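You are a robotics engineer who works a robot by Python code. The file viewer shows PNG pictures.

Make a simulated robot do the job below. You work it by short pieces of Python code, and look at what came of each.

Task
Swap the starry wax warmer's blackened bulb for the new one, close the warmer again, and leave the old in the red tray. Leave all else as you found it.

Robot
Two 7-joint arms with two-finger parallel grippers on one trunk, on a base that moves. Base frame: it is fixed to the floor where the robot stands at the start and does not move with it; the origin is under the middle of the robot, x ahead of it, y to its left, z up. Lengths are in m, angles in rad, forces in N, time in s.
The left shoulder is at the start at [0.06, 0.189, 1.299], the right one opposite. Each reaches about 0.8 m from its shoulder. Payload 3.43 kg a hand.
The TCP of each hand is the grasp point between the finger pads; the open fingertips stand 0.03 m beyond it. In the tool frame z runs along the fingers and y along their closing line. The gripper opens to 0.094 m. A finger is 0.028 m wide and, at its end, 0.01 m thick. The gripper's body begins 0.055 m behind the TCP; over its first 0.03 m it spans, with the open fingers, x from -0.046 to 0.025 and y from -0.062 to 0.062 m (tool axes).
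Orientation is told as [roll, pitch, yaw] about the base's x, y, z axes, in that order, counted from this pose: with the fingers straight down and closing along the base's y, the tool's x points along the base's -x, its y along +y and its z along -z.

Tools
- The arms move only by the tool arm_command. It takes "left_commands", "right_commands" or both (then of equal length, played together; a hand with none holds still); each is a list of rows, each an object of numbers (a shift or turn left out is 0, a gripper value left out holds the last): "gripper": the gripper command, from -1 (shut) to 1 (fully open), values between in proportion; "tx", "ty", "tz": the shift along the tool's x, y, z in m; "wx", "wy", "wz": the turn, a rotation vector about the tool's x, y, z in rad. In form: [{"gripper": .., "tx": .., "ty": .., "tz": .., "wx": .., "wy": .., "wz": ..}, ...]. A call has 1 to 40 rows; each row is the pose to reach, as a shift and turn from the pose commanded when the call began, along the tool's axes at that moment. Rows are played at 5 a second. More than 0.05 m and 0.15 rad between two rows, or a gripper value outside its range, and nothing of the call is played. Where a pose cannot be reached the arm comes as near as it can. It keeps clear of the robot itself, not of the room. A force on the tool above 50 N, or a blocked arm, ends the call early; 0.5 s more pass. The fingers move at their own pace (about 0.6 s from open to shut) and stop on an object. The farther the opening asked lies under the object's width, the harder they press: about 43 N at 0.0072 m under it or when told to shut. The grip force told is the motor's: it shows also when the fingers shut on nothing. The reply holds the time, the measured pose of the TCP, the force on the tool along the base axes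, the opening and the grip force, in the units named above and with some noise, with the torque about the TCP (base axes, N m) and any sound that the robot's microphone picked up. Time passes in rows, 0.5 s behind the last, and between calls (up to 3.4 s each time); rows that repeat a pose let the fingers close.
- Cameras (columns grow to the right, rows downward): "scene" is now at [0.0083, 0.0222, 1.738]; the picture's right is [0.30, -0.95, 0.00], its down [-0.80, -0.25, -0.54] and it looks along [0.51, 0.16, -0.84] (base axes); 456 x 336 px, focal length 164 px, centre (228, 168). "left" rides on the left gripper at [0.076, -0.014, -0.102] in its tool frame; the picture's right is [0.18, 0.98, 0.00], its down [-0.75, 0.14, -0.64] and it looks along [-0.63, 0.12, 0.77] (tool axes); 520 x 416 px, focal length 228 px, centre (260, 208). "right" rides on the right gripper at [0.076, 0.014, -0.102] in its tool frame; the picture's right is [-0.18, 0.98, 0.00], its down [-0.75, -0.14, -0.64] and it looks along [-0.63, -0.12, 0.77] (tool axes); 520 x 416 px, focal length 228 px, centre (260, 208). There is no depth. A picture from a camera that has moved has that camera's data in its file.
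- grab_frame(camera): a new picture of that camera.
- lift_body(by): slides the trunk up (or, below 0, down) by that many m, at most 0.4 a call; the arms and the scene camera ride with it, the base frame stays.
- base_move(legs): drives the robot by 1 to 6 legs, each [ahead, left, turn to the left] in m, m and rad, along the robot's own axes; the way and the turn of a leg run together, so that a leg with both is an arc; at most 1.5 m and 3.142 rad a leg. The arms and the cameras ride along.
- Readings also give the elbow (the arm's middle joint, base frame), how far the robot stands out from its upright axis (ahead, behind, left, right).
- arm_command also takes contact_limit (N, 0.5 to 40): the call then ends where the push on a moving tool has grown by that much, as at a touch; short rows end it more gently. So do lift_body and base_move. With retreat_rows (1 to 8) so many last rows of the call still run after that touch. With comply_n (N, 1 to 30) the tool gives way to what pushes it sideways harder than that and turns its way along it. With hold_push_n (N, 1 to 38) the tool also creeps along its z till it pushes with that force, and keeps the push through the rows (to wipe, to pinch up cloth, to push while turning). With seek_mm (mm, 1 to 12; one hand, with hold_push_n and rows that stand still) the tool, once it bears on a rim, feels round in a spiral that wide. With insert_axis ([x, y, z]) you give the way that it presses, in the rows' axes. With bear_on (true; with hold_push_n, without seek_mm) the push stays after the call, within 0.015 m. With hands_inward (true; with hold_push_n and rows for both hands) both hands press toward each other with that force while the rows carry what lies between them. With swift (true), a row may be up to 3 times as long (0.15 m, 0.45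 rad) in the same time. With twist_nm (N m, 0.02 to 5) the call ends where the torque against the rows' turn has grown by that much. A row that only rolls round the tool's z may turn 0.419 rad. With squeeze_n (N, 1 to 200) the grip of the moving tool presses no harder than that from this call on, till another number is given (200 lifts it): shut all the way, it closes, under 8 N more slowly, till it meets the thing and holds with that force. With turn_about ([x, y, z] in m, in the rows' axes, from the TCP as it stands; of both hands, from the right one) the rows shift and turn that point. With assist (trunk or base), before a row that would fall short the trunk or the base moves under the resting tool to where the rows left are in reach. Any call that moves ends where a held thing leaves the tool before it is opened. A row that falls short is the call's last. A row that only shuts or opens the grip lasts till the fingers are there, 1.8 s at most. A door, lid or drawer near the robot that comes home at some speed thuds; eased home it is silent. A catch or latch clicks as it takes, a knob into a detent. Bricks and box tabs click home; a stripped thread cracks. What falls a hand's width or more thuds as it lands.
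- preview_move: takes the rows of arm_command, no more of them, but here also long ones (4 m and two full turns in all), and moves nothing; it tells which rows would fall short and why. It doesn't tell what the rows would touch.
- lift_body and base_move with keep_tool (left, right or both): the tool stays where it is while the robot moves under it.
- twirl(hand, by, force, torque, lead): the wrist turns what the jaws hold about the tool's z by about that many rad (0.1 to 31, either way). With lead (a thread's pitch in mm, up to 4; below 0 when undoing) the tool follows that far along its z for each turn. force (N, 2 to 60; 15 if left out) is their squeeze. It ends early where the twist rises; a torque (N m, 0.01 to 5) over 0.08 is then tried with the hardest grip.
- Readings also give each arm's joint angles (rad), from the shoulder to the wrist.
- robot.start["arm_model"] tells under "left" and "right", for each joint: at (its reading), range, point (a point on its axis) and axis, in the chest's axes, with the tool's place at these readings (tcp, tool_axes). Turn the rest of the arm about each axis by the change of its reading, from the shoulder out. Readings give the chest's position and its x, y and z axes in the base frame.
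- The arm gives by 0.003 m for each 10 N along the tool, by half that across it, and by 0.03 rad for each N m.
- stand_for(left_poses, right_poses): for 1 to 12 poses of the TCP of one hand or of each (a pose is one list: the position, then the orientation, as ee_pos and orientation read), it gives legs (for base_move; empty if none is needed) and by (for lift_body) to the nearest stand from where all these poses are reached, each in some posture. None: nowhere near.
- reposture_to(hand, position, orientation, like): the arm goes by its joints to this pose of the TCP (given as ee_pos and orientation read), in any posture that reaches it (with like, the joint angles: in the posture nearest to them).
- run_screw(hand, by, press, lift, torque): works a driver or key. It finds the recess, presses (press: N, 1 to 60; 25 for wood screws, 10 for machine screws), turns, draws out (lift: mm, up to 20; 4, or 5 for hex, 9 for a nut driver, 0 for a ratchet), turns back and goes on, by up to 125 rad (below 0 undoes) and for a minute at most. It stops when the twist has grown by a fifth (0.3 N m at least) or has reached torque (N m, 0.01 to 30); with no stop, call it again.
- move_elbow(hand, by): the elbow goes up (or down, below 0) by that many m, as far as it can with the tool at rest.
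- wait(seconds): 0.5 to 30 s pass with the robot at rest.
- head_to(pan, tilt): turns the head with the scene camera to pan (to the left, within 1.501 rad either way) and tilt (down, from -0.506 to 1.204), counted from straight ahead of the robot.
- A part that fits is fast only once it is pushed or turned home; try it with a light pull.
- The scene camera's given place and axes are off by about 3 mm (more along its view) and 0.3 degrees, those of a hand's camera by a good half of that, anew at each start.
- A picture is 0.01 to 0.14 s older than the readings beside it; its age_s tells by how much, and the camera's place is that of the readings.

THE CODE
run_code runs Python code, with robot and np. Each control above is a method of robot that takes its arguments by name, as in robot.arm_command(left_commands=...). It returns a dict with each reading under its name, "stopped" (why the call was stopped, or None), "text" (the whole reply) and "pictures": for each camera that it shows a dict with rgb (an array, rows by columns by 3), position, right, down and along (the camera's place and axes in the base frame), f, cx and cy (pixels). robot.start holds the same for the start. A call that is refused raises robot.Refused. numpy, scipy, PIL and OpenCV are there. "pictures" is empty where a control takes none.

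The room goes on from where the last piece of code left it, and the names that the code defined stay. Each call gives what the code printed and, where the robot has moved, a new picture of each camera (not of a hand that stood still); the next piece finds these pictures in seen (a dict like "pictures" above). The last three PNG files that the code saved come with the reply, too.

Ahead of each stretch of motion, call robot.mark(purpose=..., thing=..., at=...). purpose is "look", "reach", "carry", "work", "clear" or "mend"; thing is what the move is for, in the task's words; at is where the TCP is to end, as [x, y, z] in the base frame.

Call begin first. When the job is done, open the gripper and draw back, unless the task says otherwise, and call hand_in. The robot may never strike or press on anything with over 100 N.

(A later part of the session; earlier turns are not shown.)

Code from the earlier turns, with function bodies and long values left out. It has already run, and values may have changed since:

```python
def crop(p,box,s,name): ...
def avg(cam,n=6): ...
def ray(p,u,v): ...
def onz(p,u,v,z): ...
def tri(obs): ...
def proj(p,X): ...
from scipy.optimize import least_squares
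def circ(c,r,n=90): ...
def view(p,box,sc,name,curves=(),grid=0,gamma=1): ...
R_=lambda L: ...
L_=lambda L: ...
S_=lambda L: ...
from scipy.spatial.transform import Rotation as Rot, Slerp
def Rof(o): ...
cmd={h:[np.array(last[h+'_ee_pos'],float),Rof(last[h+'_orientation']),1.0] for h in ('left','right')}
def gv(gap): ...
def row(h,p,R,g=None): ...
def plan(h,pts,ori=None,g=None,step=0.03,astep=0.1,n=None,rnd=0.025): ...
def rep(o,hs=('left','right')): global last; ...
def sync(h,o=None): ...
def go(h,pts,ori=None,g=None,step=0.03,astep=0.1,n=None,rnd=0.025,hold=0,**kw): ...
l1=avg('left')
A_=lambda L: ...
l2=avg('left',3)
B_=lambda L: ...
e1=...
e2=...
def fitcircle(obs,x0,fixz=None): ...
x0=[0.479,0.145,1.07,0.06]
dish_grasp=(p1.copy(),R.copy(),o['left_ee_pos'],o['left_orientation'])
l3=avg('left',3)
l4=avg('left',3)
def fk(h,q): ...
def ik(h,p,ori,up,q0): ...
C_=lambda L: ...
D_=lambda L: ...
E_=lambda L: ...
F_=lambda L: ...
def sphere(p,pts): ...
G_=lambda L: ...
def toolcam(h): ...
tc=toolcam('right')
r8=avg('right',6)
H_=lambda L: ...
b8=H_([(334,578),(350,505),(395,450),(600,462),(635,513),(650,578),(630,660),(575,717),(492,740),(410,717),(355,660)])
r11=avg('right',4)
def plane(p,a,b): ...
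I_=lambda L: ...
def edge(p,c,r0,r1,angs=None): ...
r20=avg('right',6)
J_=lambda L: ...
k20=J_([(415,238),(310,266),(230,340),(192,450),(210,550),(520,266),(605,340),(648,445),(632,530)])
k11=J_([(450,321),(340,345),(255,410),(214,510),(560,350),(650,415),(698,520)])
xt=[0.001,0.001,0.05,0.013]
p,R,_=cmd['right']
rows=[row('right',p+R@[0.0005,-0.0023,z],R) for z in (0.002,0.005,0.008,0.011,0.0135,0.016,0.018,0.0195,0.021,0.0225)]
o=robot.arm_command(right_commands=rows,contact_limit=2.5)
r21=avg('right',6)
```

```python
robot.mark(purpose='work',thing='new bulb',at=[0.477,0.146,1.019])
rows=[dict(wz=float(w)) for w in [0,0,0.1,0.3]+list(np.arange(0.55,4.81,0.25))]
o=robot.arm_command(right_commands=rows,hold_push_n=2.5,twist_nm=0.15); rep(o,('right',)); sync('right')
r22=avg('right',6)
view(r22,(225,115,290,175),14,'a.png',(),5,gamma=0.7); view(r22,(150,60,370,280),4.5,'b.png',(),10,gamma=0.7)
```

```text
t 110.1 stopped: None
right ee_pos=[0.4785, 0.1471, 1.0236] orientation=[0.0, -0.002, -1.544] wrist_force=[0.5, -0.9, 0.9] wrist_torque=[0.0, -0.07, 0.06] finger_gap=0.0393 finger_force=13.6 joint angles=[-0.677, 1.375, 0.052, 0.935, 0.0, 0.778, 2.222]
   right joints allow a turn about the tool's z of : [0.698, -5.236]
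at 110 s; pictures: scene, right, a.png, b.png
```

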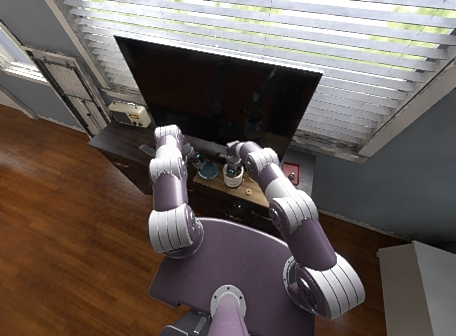

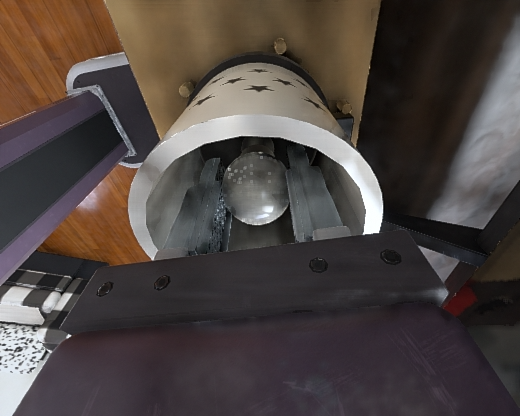

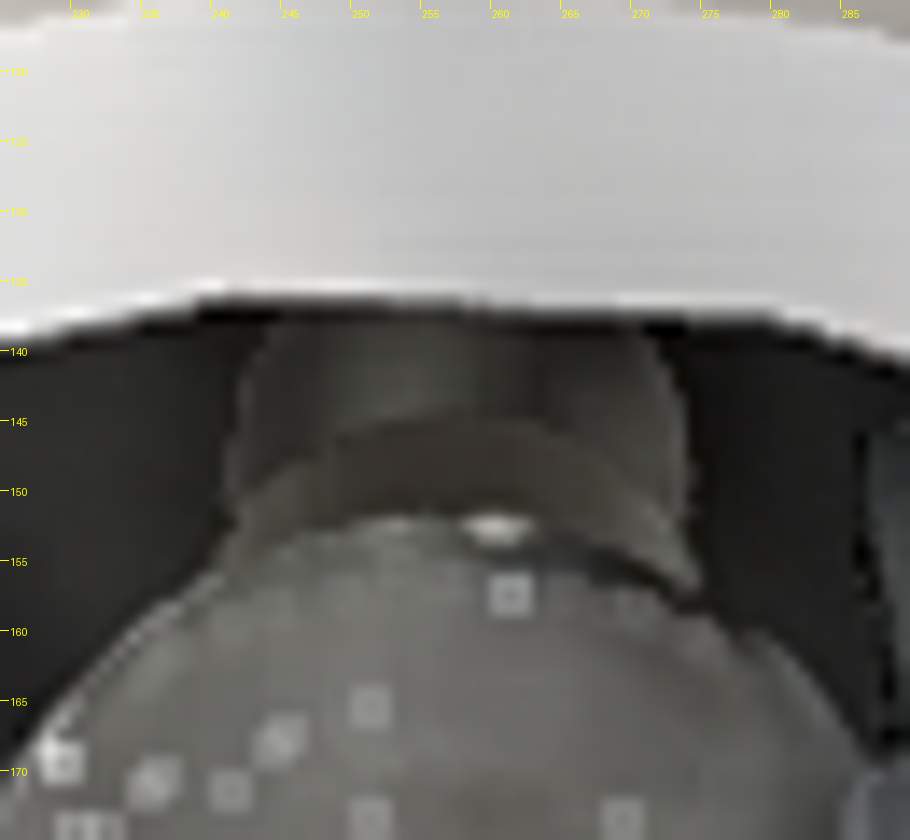

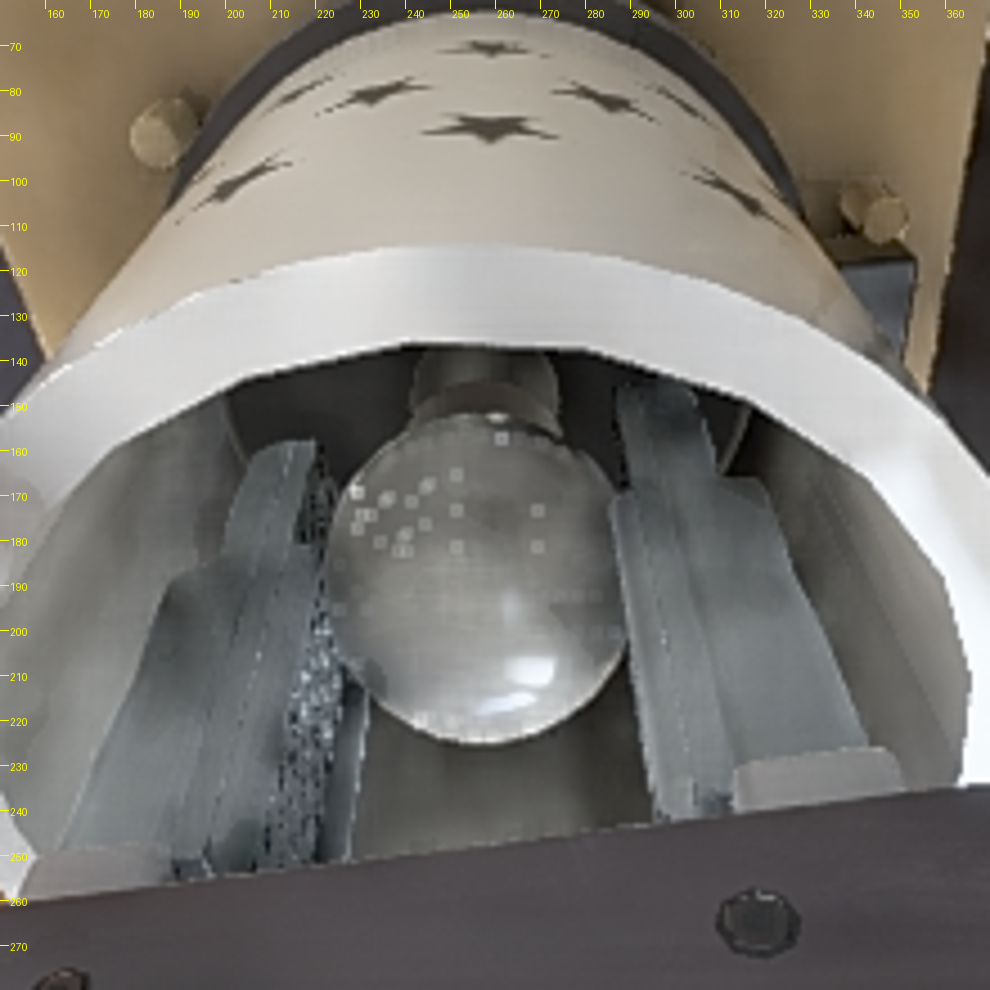

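```python
o=robot.twirl(hand='right',by=22.0,force=15,lead=2.5); print(o['text']); last=o; sync('right')
r23=avg('right',6)
view(r23,(225,115,290,175),14,'a.png',(),5,gamma=0.7); view(r23,(150,60,370,280),4.5,'b.png',(),10,gamma=0.7)
```

```text
t: 162.9
left_ee_pos: [0.4892, 0.3716, 0.9743]
left_orientation: [-0.377, -0.005, 0.001]
left_wrist_force: [0.9, 0.1, -1.8]
left_mean force: [-0.36, -0.09, -1.22]
left_wrist_torque: [0.15, 0.04, 0.0]
left_finger_gap: 0.0072
left_finger_force: 32.6
left_joint angles: [0.541, 1.45, 0.052, 1.056, 0.447, 0.827, -0.887]
left_elbow: [0.3316, 0.3528, 1.3737]
right_ee_pos: [0.4777, 0.1464, 1.0155]
right_orientation: [0.011, -0.008, 3.091]
right_wrist_force: [0.1, -0.4, 0.5]
right_mean force: [0.21, 0.97, 0.67]
right_wrist_torque: [-0.06, 0.0, 0.01]
right_finger_gap: 0.0603
right_finger_force: 0.0
right_joint angles: [-0.677, 1.337, 0.222, 0.771, -0.005, 0.822, -2.41]
right_elbow: [0.3048, 0.0082, 1.3839]
trunk travel left (down, up): [-0.951, 0.039]
robot x, y, heading: [0.0003, 0.001, 0.001]
stands out: [0.582, 0.23, 0.507, 0.279]
chest position: [0.0036, 0.0011, 1.3794]
chest axes: [[1.0, -0.0001, -0.0025], [0.0001, 1.0, -0.0019], [0.0025, 0.0019, 1.0]]
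head pan, tilt: [0.307, 1.0]
fingers rolled: 14.19
strokes: 9
stopped: it turns too hard, or the strokes slip, at about 1.07 N m
at 163 s; pictures: scene, right, a.png, b.png
```

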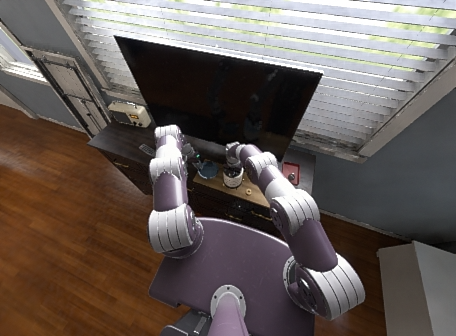

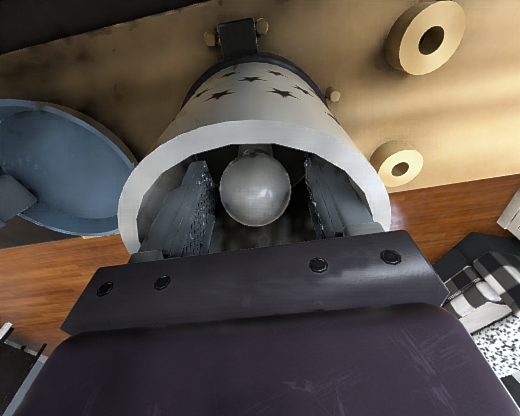

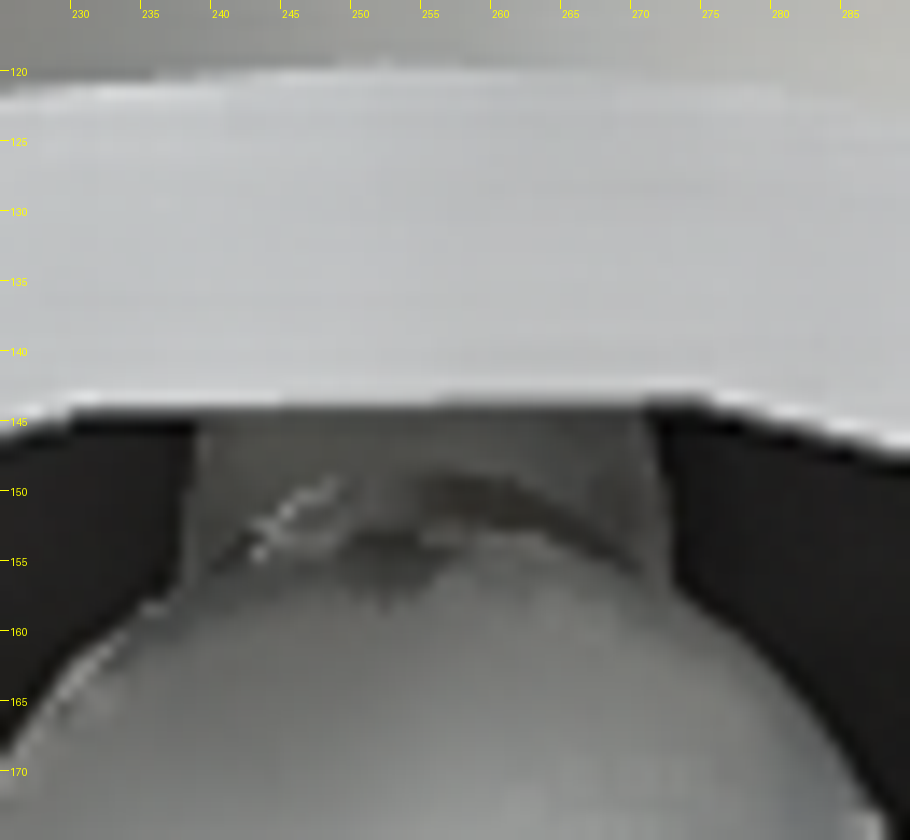

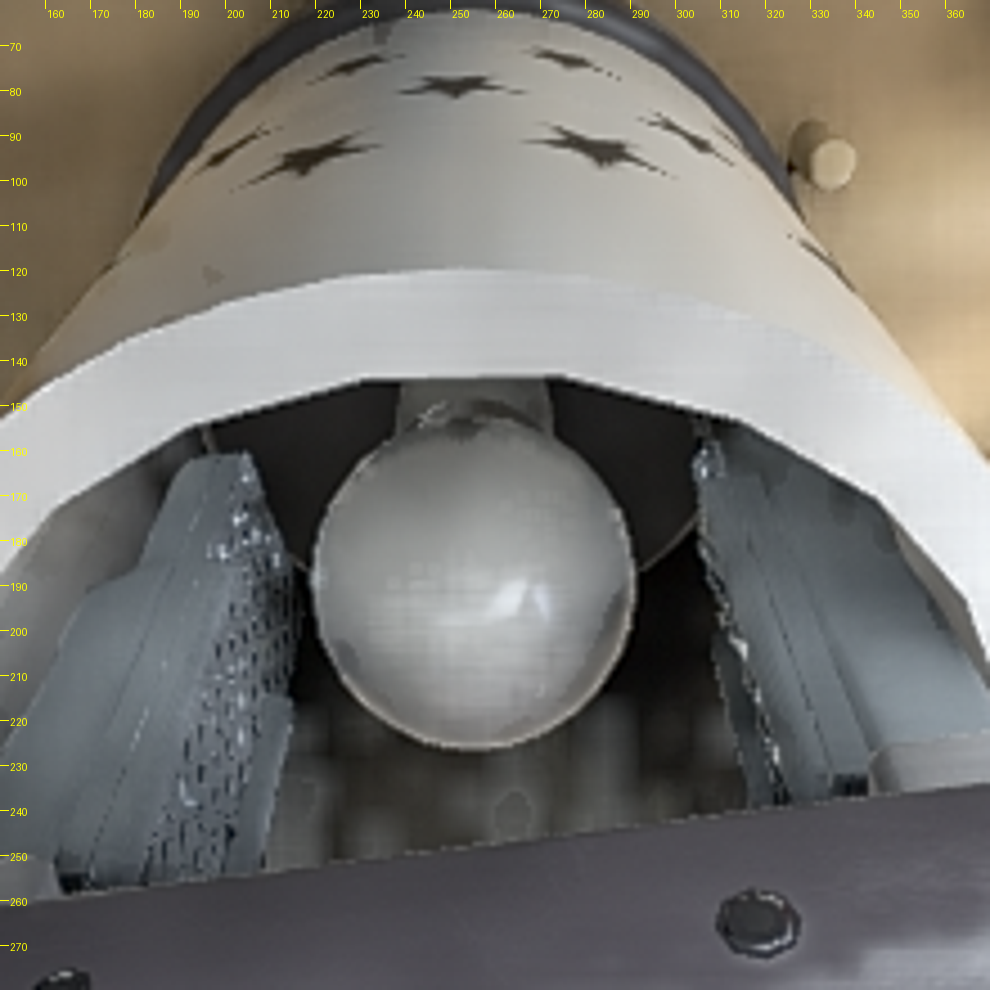

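```python
b23=H_([(312,583),(328,510),(375,450),(575,452),(620,510),(637,583),(615,668),(558,727),(475,750),(392,727),(334,668)])
o_,n_,sn,e=sphere(r23,b23); print('new',(o_+n_*0.02/sn).round(4),e); o_,n_,sn,e=sphere(r8,b8); print('old',(o_+n_*0.02/sn).round(4))
cmd['right'][2]=gv(0.0603)
robot.mark(purpose='clear',thing='new bulb',at=[0.40,-0.06,1.14])
p,R,_=cmd['right']
o=go('right',[p+[0,0,0.11]],g=gv(0.054),step=0.022)
r24=avg('right',6); view(r24,(170,10,350,220),5,'b.png',(),10,gamma=0.8)
```

```text
new [0.4813 0.1467 1.0133] [-0.42 -0.12  0.42  0.31 -0.2  -0.35 -0.14  0.22  0.29  0.12 -0.15]
old [0.4754 0.1487 1.0144]
t 164.8 stopped: None
right ee_pos=[0.4758, 0.1477, 1.1244] orientation=[0.009, -0.007, 3.093] wrist_force=[0.3, 0.9, -0.3] wrist_torque=[-0.02, -0.01, 0.02] finger_gap=0.0528 finger_force=0.0 joint angles=[-0.679, 1.037, 0.243, 0.956, -0.003, 0.913, -2.41]
   right joints allow a turn about the tool's z of : [5.411, -0.524]
at 165 s; pictures: scene, right, b.png
```

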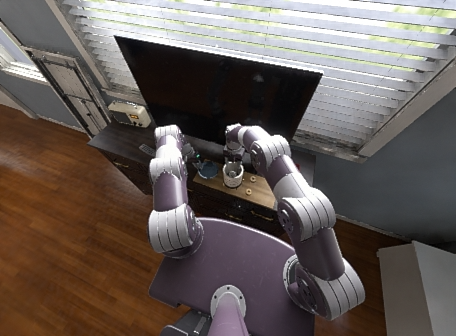

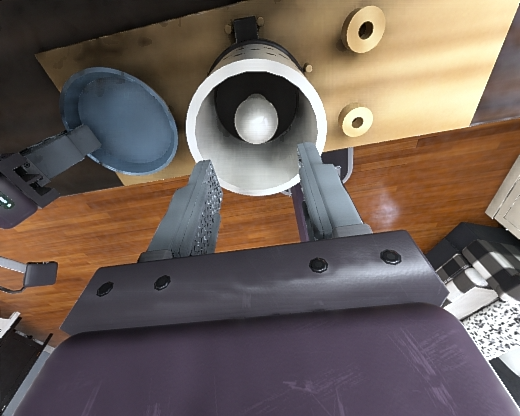

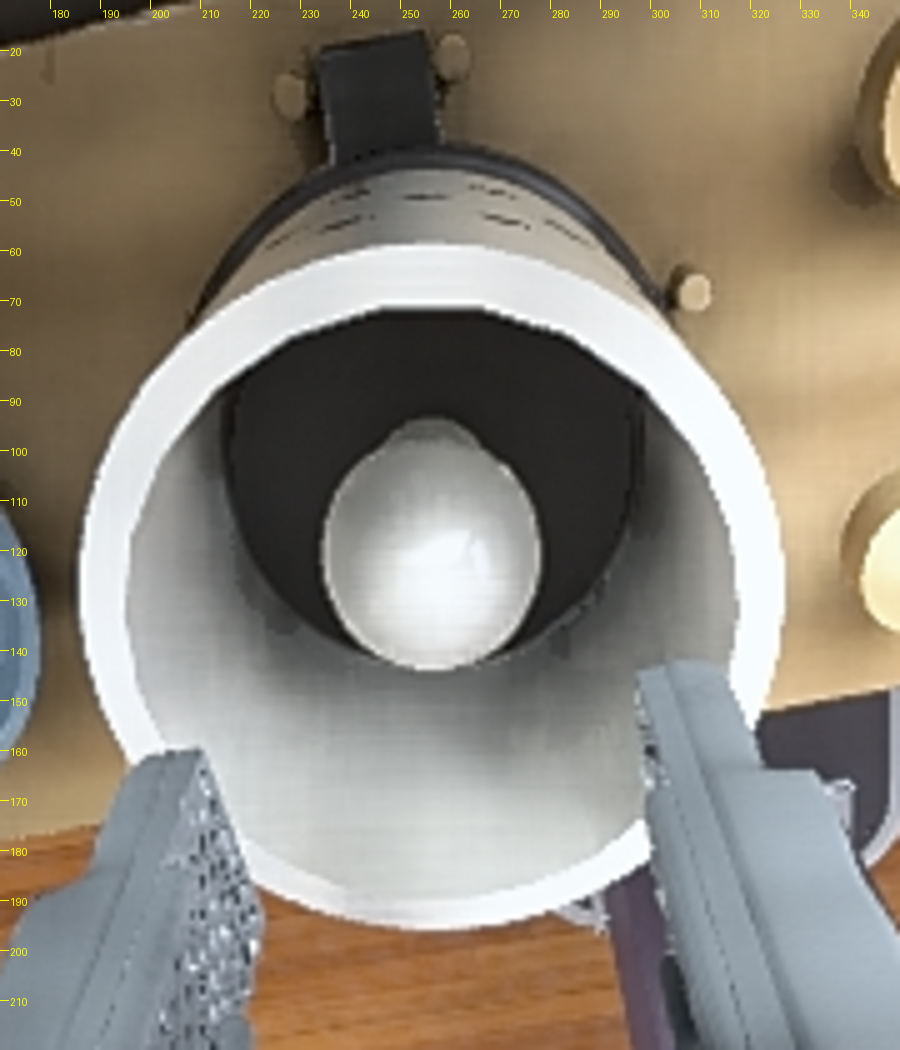

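```python
print('sleeve',fitcircle([(r24,I_([(430,241),(290,266),(190,330),(110,445),(79,585),(95,695),(130,765),(270,885),(435,931),(600,885),(765,705),(786,585),(755,445),(675,330),(570,265)]))],x0,1.048))
rr,er_=plan('right',[[0.45,-0.04,1.14]],[0,0,3.0],1.0,step=0.032)
rl,el_=plan('left',[[0.487,0.37,1.115],[0.4805,0.2138,1.118],[0.4805,0.2138,1.1]],[-0.38,0,0],step=0.026,rnd=0.04)
rl=[dict(tx=0.)]*1+rl; n=len(rl); rr+=[rr[-1]]*(n-len(rr))
pv=robot.preview_move(left_commands=rl,right_commands=rr)['text']; print(n,pv)
if 'short' not in pv:
    robot.mark(purpose='carry',thing="wax warmer's dish",at=[0.4805,0.2138,1.083])
    o=robot.arm_command(left_commands=rl,right_commands=rr); cmd['left']=el_; cmd['right']=er_; rep(o)
    l25=avg('left',4); r25=avg('right',4)
    view(l25,(80,0,400,280),3,'a.png',(),20); view(r25,(0,80,200,280),5,'b.png',(),10,gamma=0.8)
```

```text
sleeve (array([0.4586, 0.1536, 1.048 , 0.062 ]), 1.48)
16 every row is in reach
t 168.5 stopped: None
left ee_pos=[0.4801, 0.2135, 1.0984] orientation=[-0.377, -0.004, 0.001] wrist_force=[0.5, -0.2, -1.8] wrist_torque=[0.12, -0.01, -0.03] finger_gap=0.0072 finger_force=33.0 joint angles=[0.234, 0.883, 0.218, 1.595, 0.651, 0.634, -0.799]
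right ee_pos=[0.4501, -0.0397, 1.1384] orientation=[-0.004, 0.005, 2.997] wrist_force=[0.1, 0.4, -0.1] wrist_torque=[0.02, 0.02, 0.01] finger_gap=0.0913 finger_force=0.0 joint angles=[-0.363, 0.56, 0.52, 1.51, 0.002, 0.545, -2.635]
   left joints allow a turn about the tool's z of : [2.269, -3.84]
   right joints allow a turn about the tool's z of : [5.585, -0.349]
at 168 s; pictures: scene, right, left, a.png, b.png
```

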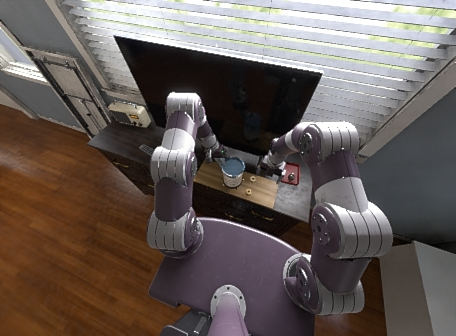

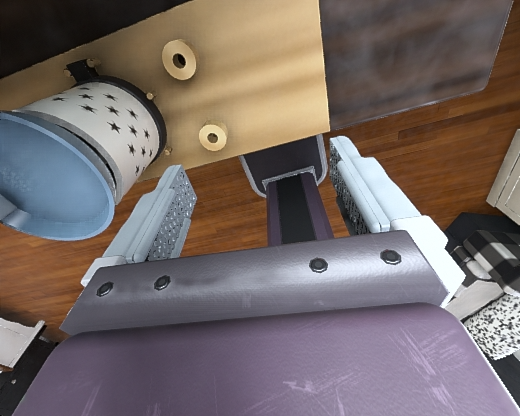

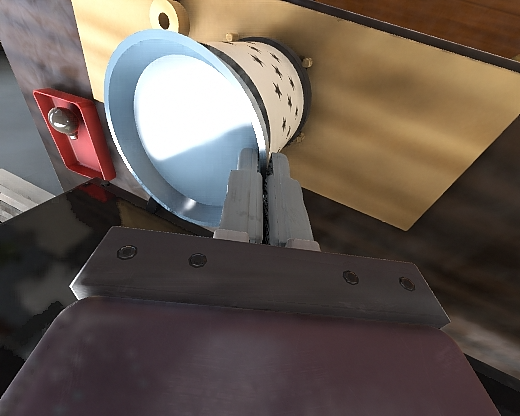

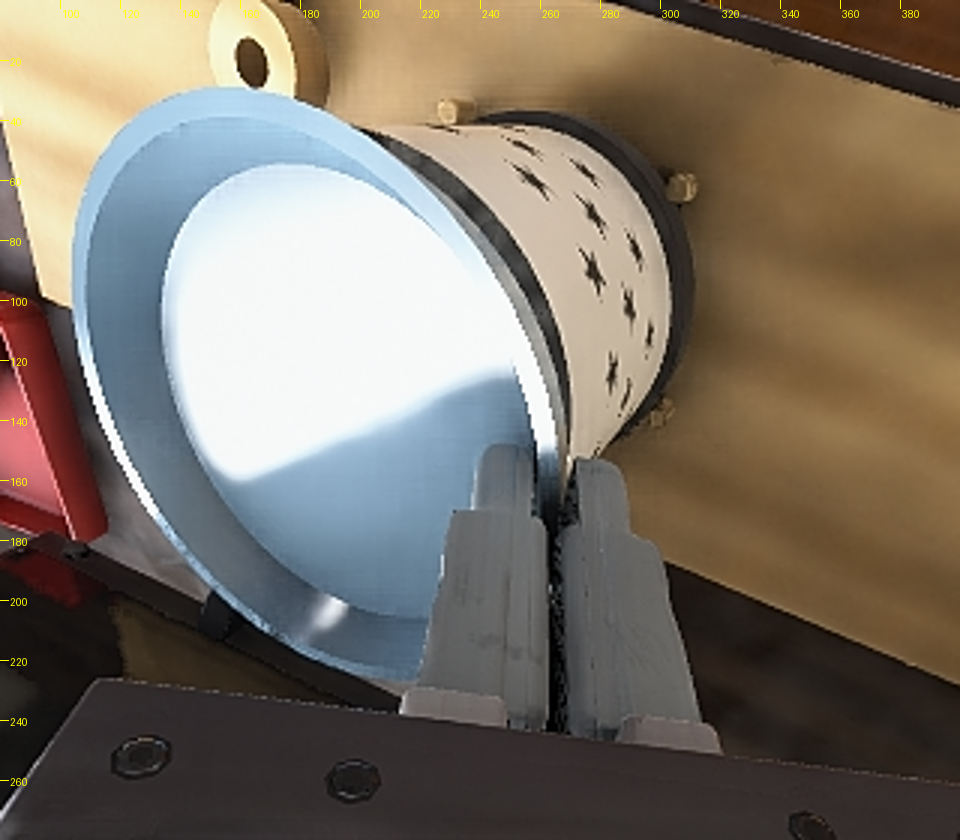

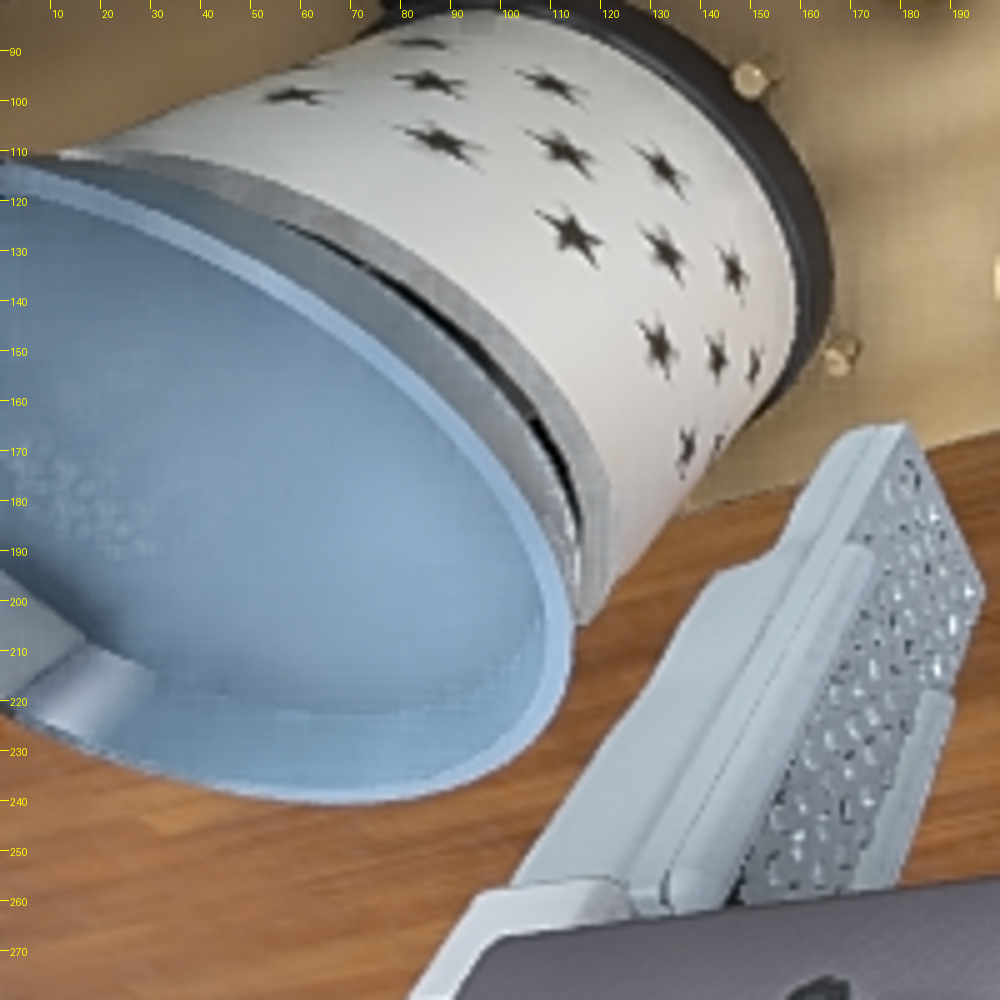

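```python
K_=lambda L:[(170+a/5,10+b/5) for a,b in L]; M_=lambda L:[(a/5,80+b/5) for a,b in L]
print('sleeve',fitcircle([(r24,K_([(430,241),(290,266),(190,330),(110,445),(79,585),(95,695),(130,765),(270,885),(435,931),(600,885),(765,705),(786,585),(755,445),(675,330),(570,265)]))],x0,1.048))
for z in (1.044,1.048,1.052): print('sl',fitcircle([(r25,M_([(60,149),(170,154),(280,186),(400,252),(500,337),(580,435),(614,530),(605,595),(585,624)]))],x0,z))
for z in (1.078,1.082,1.086): print('dish',fitcircle([(r25,M_([(10,160),(120,180),(250,237),(380,325),(490,435),(555,545),(573,640),(540,735),(460,787),(350,805),(200,788),(80,750)]))],x0,z))
# stars seen by the left camera at the grasp and now
for a_,b_,z in (((570,268),(593,270),1.0),((500,181),(533,179),1.0),((599,384),(612,372),1.0),((678,197),(682,187),0.934)):
    print((onz(l25,*E_([b_])[0],z)-onz(l3,*E_([a_])[0],z)).round(4))
print(l25['position']-l3['position'],l25['along'],l3['along'],dish_grasp[2:])
```

```text
sleeve (array([0.4759, 0.1494, 1.048 , 0.057 ]), 0.41)
sl (array([0.477 , 0.1617, 1.044 , 0.0592]), 0.3)
sl (array([0.4779, 0.1571, 1.048 , 0.058 ]), 0.3)
sl (array([0.4788, 0.1524, 1.052 , 0.0568]), 0.3)
dish (array([0.4811, 0.1591, 1.078 , 0.0688]), 1.67)
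dish (array([0.4822, 0.1535, 1.082 , 0.0671]), 1.67)
dish (array([0.4832, 0.148 , 1.086 , 0.0654]), 1.67)
[0.0047 0.0029 0.    ]
[0.0024 0.0036 0.    ]
[0.0036 0.0008 0.    ]
[ 0.0014 -0.0009  0.    ]
[ 0.0006 -0.0005  0.0166] [ 0.6344 -0.1698 -0.7542] [ 0.6281 -0.1829 -0.7563] ([0.4799, 0.2124, 1.0822], [-0.383, 0.0, -0.007])
at 168 s; pictures: none, as the robot has not moved
```

```python
def fittilt(obs,rad,x0):
    def res(x):
        n=Rot.from_euler('xy',x[3:5]).apply([0,0,1]); out=[]
        for p,pts in obs:
            def f(u,v):
                o,d=ray(p,u,v); X=o+d*((x[:3]-o)@n)/(d@n); return np.linalg.norm(X-x[:3])-rad
            for u,v in pts:
                f0=f(u,v); out.append(f0/(np.hypot(f(u+.1,v)-f0,f(u,v+.1)-f0)*10))
        return out
    o=least_squares(res,x0,x_scale=0.01); return o.x.round(4),np.sqrt(np.mean(np.square(o.fun))).round(2)
d25=M_([(10,160),(120,180),(250,237),(380,325),(490,435),(555,545),(573,640),(540,735),(460,787),(350,805),(200,788),(80,750)])
dl25=E_([(225,87),(140,115),(90,185),(72,280),(90,400),(140,520),(220,605),(320,662),(400,680),(320,109),(410,170),(490,255),(545,360),(560,440)])
dl3=E_([(215,85),(130,111),(75,180),(53,275),(70,395),(130,515),(220,610),(320,668),(400,683),(320,111),(410,172),(490,260),(545,365),(560,440)])
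xx=[0.48,0.147,1.08,0.01,0.01]
print('r25',fittilt([(r25,d25)],0.064,xx)); print('l25',fittilt([(l25,dl25)],0.064,xx)); print('l3',fittilt([(l3,dl3)],0.064,xx)); print('l2',fittilt([(l2,e2)],0.064,xx)); print('l1',fittilt([(l1,e1)],0.064,xx))
for z in (1.046,1.05): print('sleeve l25',fitcircle([(l25,E_([(365,128),(430,152),(490,205),(540,280),(565,360),(571,430)]))],x0,z),'l4',fitcircle([(l4,E_([(400,132),(470,145),(540,195),(590,275),(610,370),(602,450)]))],x0,z))
```

```text
r25 (array([0.4785, 0.1579, 1.0763, 0.0702, 0.0651]), np.float64(0.37))
l25 (array([ 0.4827,  0.1479,  1.0806,  0.0223, -0.0333]), np.float64(0.9))
l3 (array([ 0.4802,  0.1473,  1.0669, -0.0135, -0.0101]), np.float64(0.45))
l2 (array([ 0.4803,  0.1457,  1.0665, -0.0073, -0.0185]), np.float64(0.7))
l1 (array([ 0.4818,  0.1459,  1.0676, -0.0094, -0.0046]), np.float64(0.54))
sleeve l25 (array([0.4803, 0.1444, 1.046 , 0.0562]), 0.37) l4 (array([0.4825, 0.1452, 1.046 , 0.0577]), 0.51)
sleeve l25 (array([0.4783, 0.1468, 1.05  , 0.0547]), 0.37) l4 (array([0.4808, 0.1473, 1.05  , 0.0565]), 0.51)
at 168 s; pictures: none, as the robot has not moved
```

```python
R=Rof([-0.405,0,0])
rows=[row('left',[0.4805,0.2143,z],Rof([-a_,0,0])) for z,a_ in ((1.096,0.39),(1.092,0.40),(1.088,0.405),(1.085,0.405),(1.0825,0.405),(1.0805,0.405),(1.079,0.405),(1.078,0.405))]
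o=robot.arm_command(left_commands=rows,contact_limit=3); rep(o,('left',)); sync('left')
l26=avg('left',4); r26=avg('right',4)
view(l26,(80,0,400,280),3,'a.png',(),20); view(r26,(0,80,200,280),5,'b.png',(),10,gamma=0.8)
```

```text
t 169.9 stopped: stopped in row 5 (left hand): the force on the tool changed by as much as was asked; the commanded pose now lies on the row's line, as far along as the tool got
left ee_pos=[0.4802, 0.2132, 1.0875] orientation=[-0.401, -0.002, -0.002] wrist_force=[-1.5, -0.2, -3.3] wrist_torque=[0.09, 0.0, -0.03] finger_gap=0.0072 finger_force=33.2 joint angles=[0.244, 0.922, 0.227, 1.562, 0.681, 0.648, -0.84]
   left joints allow a turn about the tool's z of : [2.269, -3.84]
   stopped in row 5 (left hand) : the force on the tool changed by as much as was asked; the commanded pose now lies on the row's line, as far along as the tool got
at 170 s; pictures: scene, left, a.png, b.png
```

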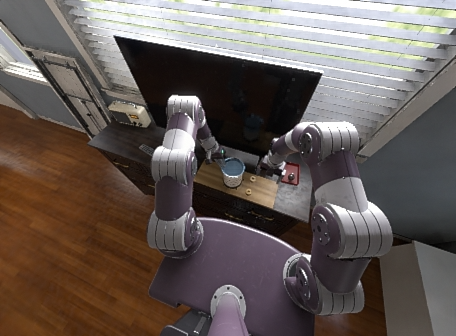

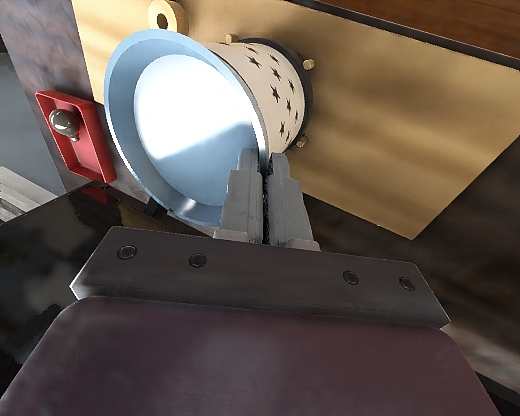

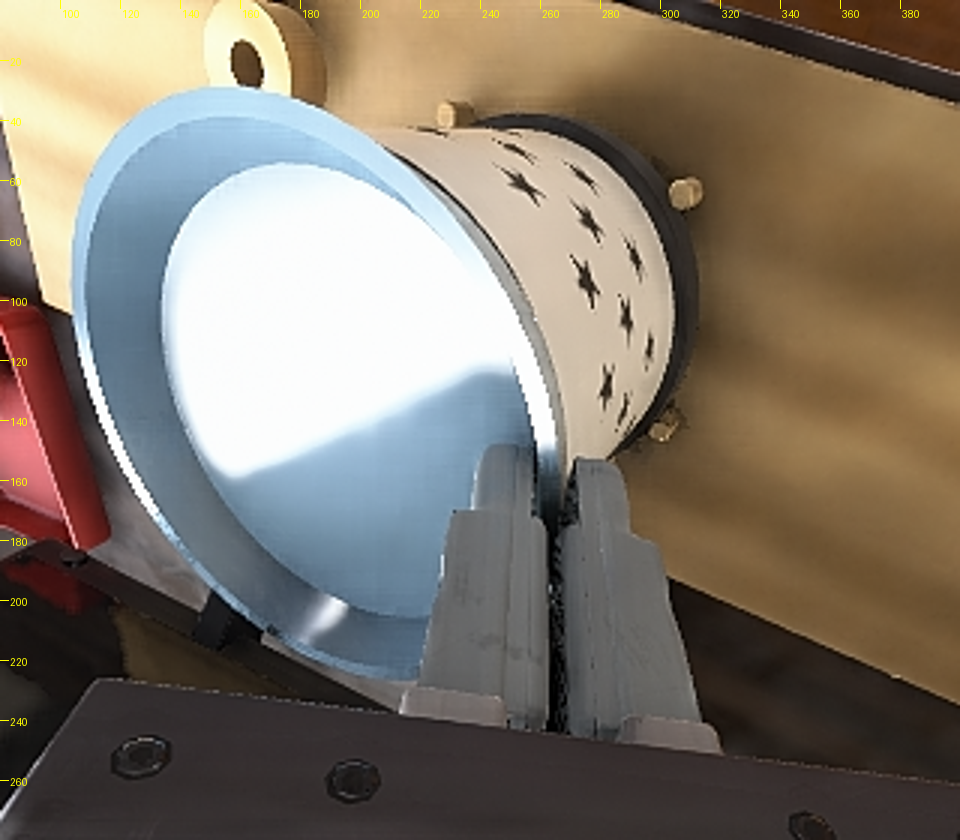

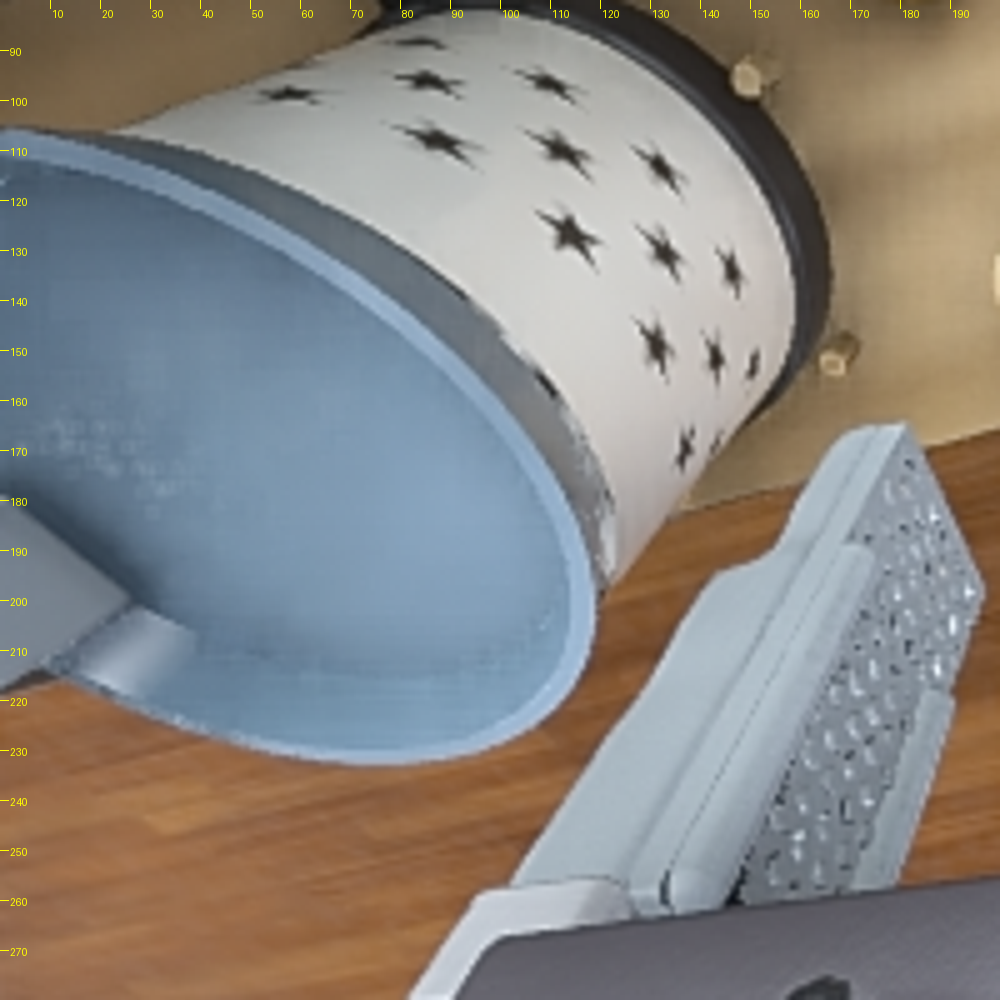

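```python
p,R,_=cmd['left']
rows=[row('left',p+[0,0,-d],R) for d in (0.0015,0.003,0.0045,0.0055,0.0055,0.0055)]
o=robot.arm_command(left_commands=rows,contact_limit=6); rep(o,('left',)); sync('left')
l27=avg('left',4); r27=avg('right',4)
view(l27,(80,0,400,280),3,'a.png',(),20); view(r27,(0,80,200,280),5,'b.png',(),10,gamma=0.8)
```

```text
t 171.2 stopped: None
left ee_pos=[0.4803, 0.213, 1.083] orientation=[-0.407, -0.003, -0.004] wrist_force=[-1.8, -0.8, 0.4] wrist_torque=[-0.16, -0.01, -0.08] finger_gap=0.0072 finger_force=32.8 joint angles=[0.246, 0.935, 0.229, 1.55, 0.691, 0.649, -0.853]
   left_mean force : [-0.68, -0.67, 0.51]
   right_mean force : [0.49, -0.29, 0.24]
   left joints allow a turn about the tool's z of : [2.269, -3.84]
at 171 s; pictures: scene, left, a.png, b.png
```

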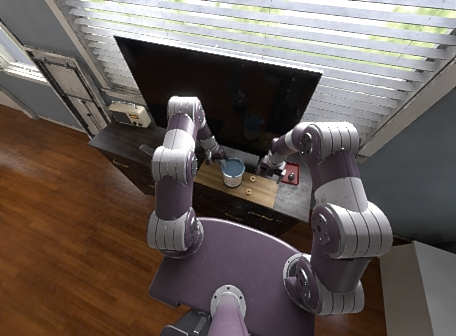

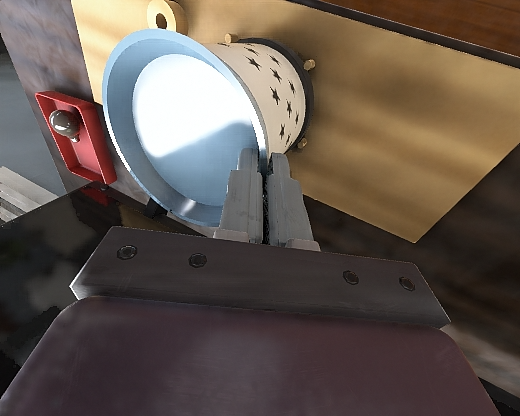

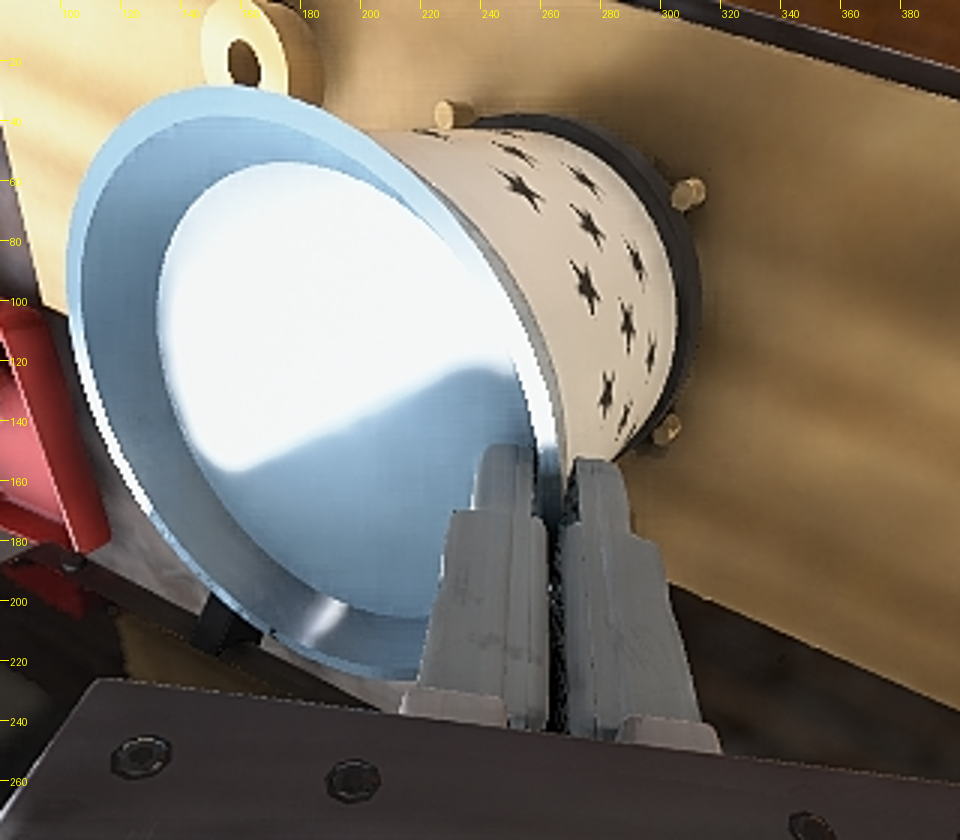

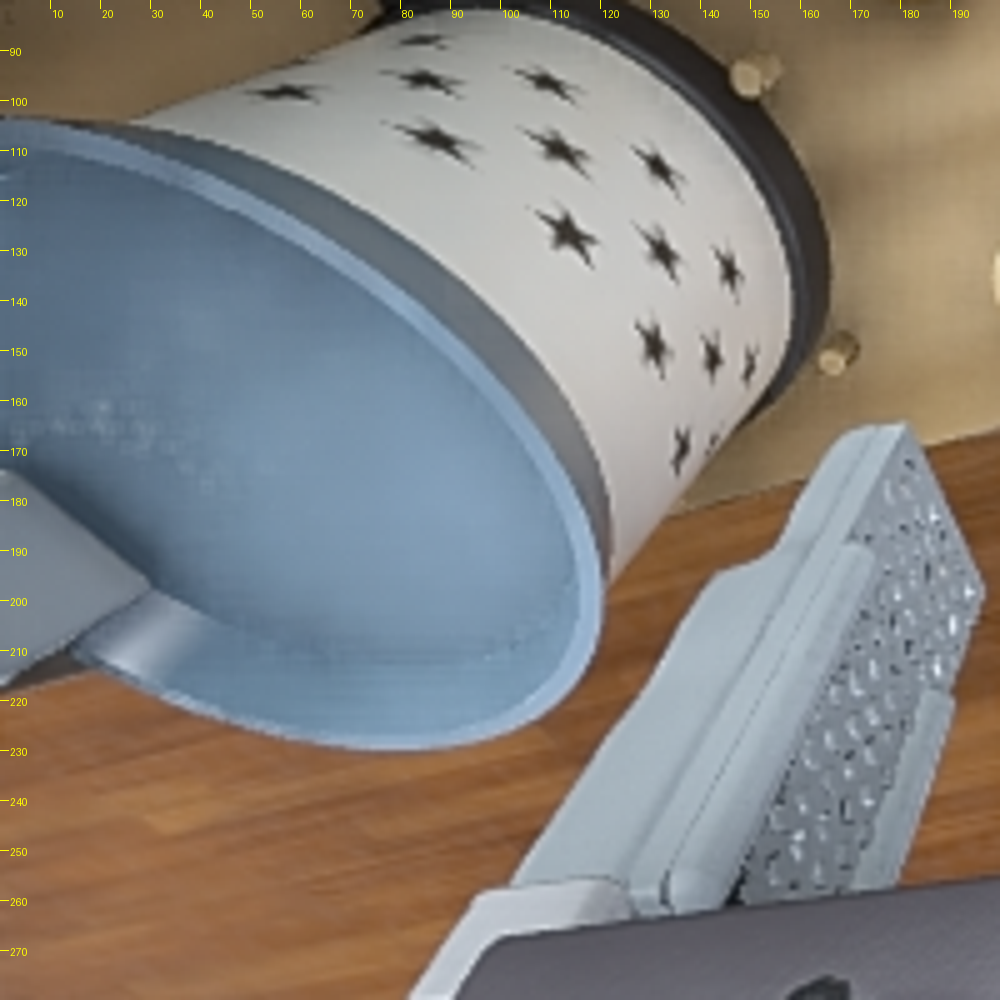

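```python
robot.mark(purpose='clear',thing="wax warmer's dish",at=[0.42,0.25,1.19])
o=robot.arm_command(left_commands=[dict(gripper=gv(0.018)),dict(gripper=gv(0.03))]); cmd['left'][2]=gv(0.03); rep(o,('left',))
p,R,_=cmd['left']
args=('left',[p+R@[0,0,-0.06],[0.42,0.25,1.19]],[-0.2,0,0],1.0)
rows,_=plan(*args,step=0.022); pv=robot.preview_move(left_commands=rows)['text']; print(pv)
if 'short' not in pv and o['left_finger_gap']>0.02:
    o=go(*args,step=0.022)
    l28=avg('left',4); r28=avg('right',4); s28=avg('scene',6)
    view(l28,(0,0,400,280),2.8,'a.png',(),20); view(r28,(0,50,200,250),5,'b.png',(),10,gamma=0.8); view(s28,(170,130,330,230),7,'c.png')
```

```text
t 172.1 stopped: None
left ee_pos=[0.4812, 0.2122, 1.0812] orientation=[-0.4, -0.007, 0.004] wrist_force=[0.5, -0.1, 0.3] wrist_torque=[-0.02, 0.01, -0.01] finger_gap=0.0302 finger_force=0.0 joint angles=[0.241, 0.929, 0.236, 1.557, 0.7, 0.63, -0.853]
   left_mean force : [-0.12, -0.04, 0.05]
   right_mean force : [-0.13, -0.01, -0.09]
   left joints allow a turn about the tool's z of : [2.269, -3.84]
every row is in reach
t 174.3 stopped: None
left ee_pos=[0.4189, 0.2476, 1.188] orientation=[-0.196, -0.002, 0.01] wrist_force=[0.6, -0.5, 0.2] wrist_torque=[-0.02, 0.02, 0.0] finger_gap=0.0939 finger_force=0.1 joint angles=[0.267, 0.513, 0.216, 1.916, 0.358, 0.569, -0.569]
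   left joints allow a turn about the tool's z of : [2.443, -3.491]
at 174 s; pictures: scene, left, a.png, b.png, c.png
```

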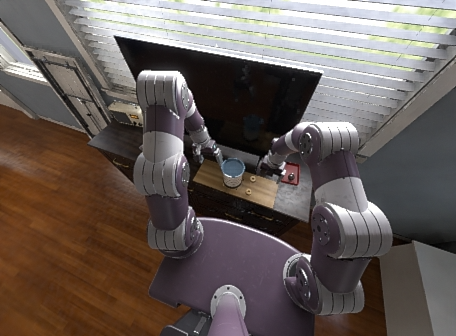

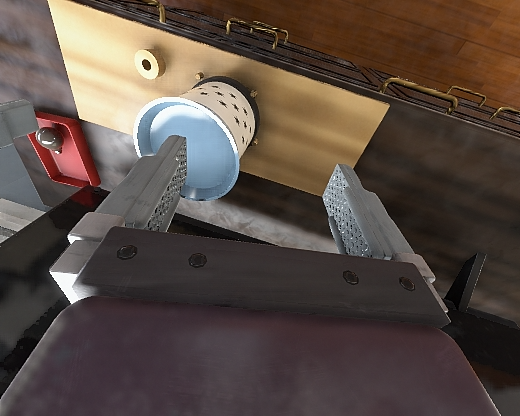

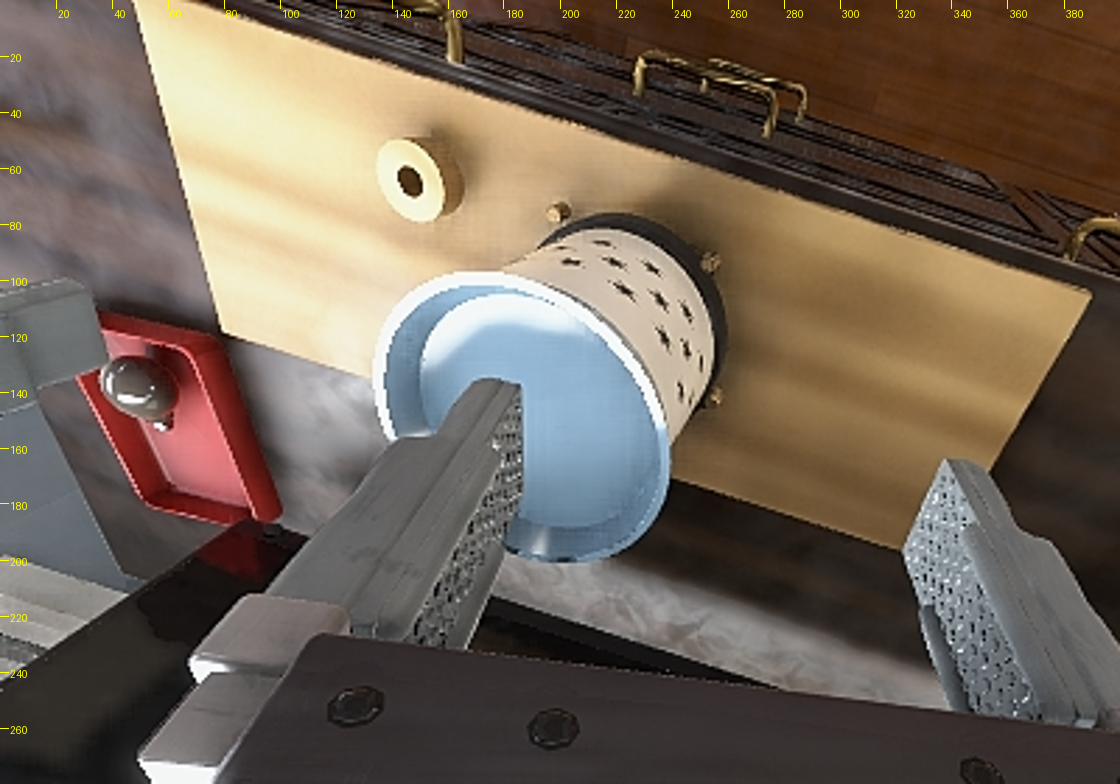

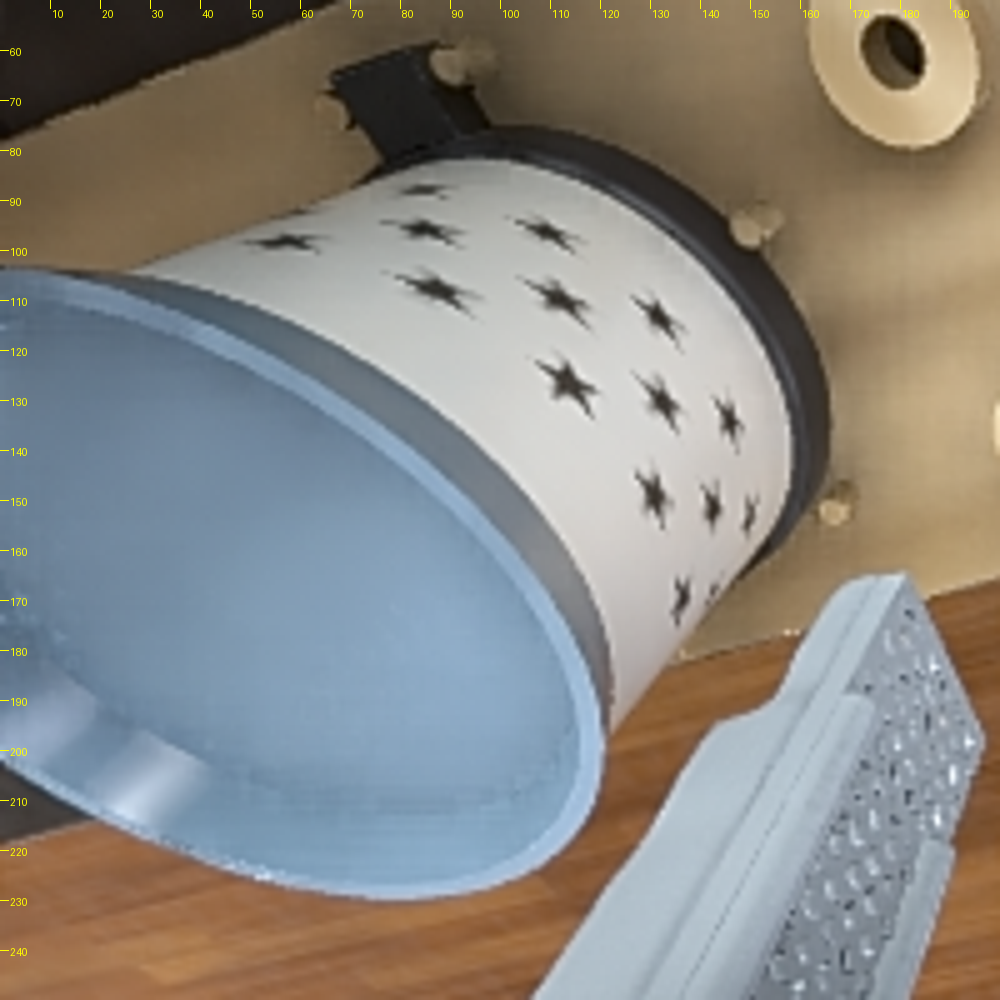

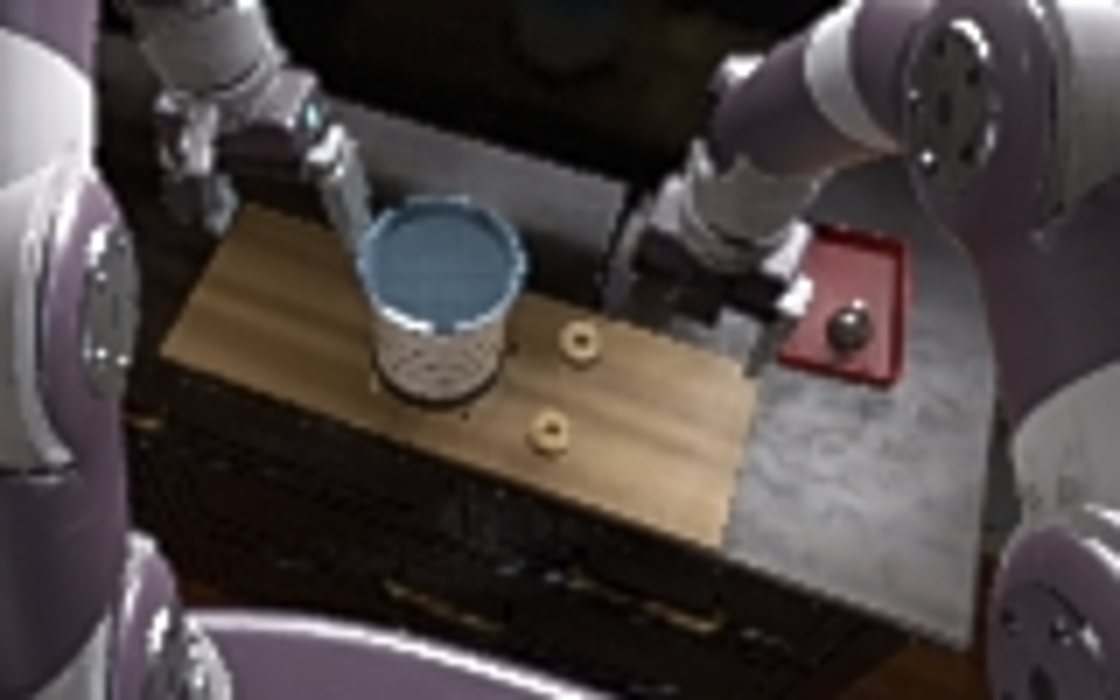

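Request:
hand_in()

```text
Handed in.
```

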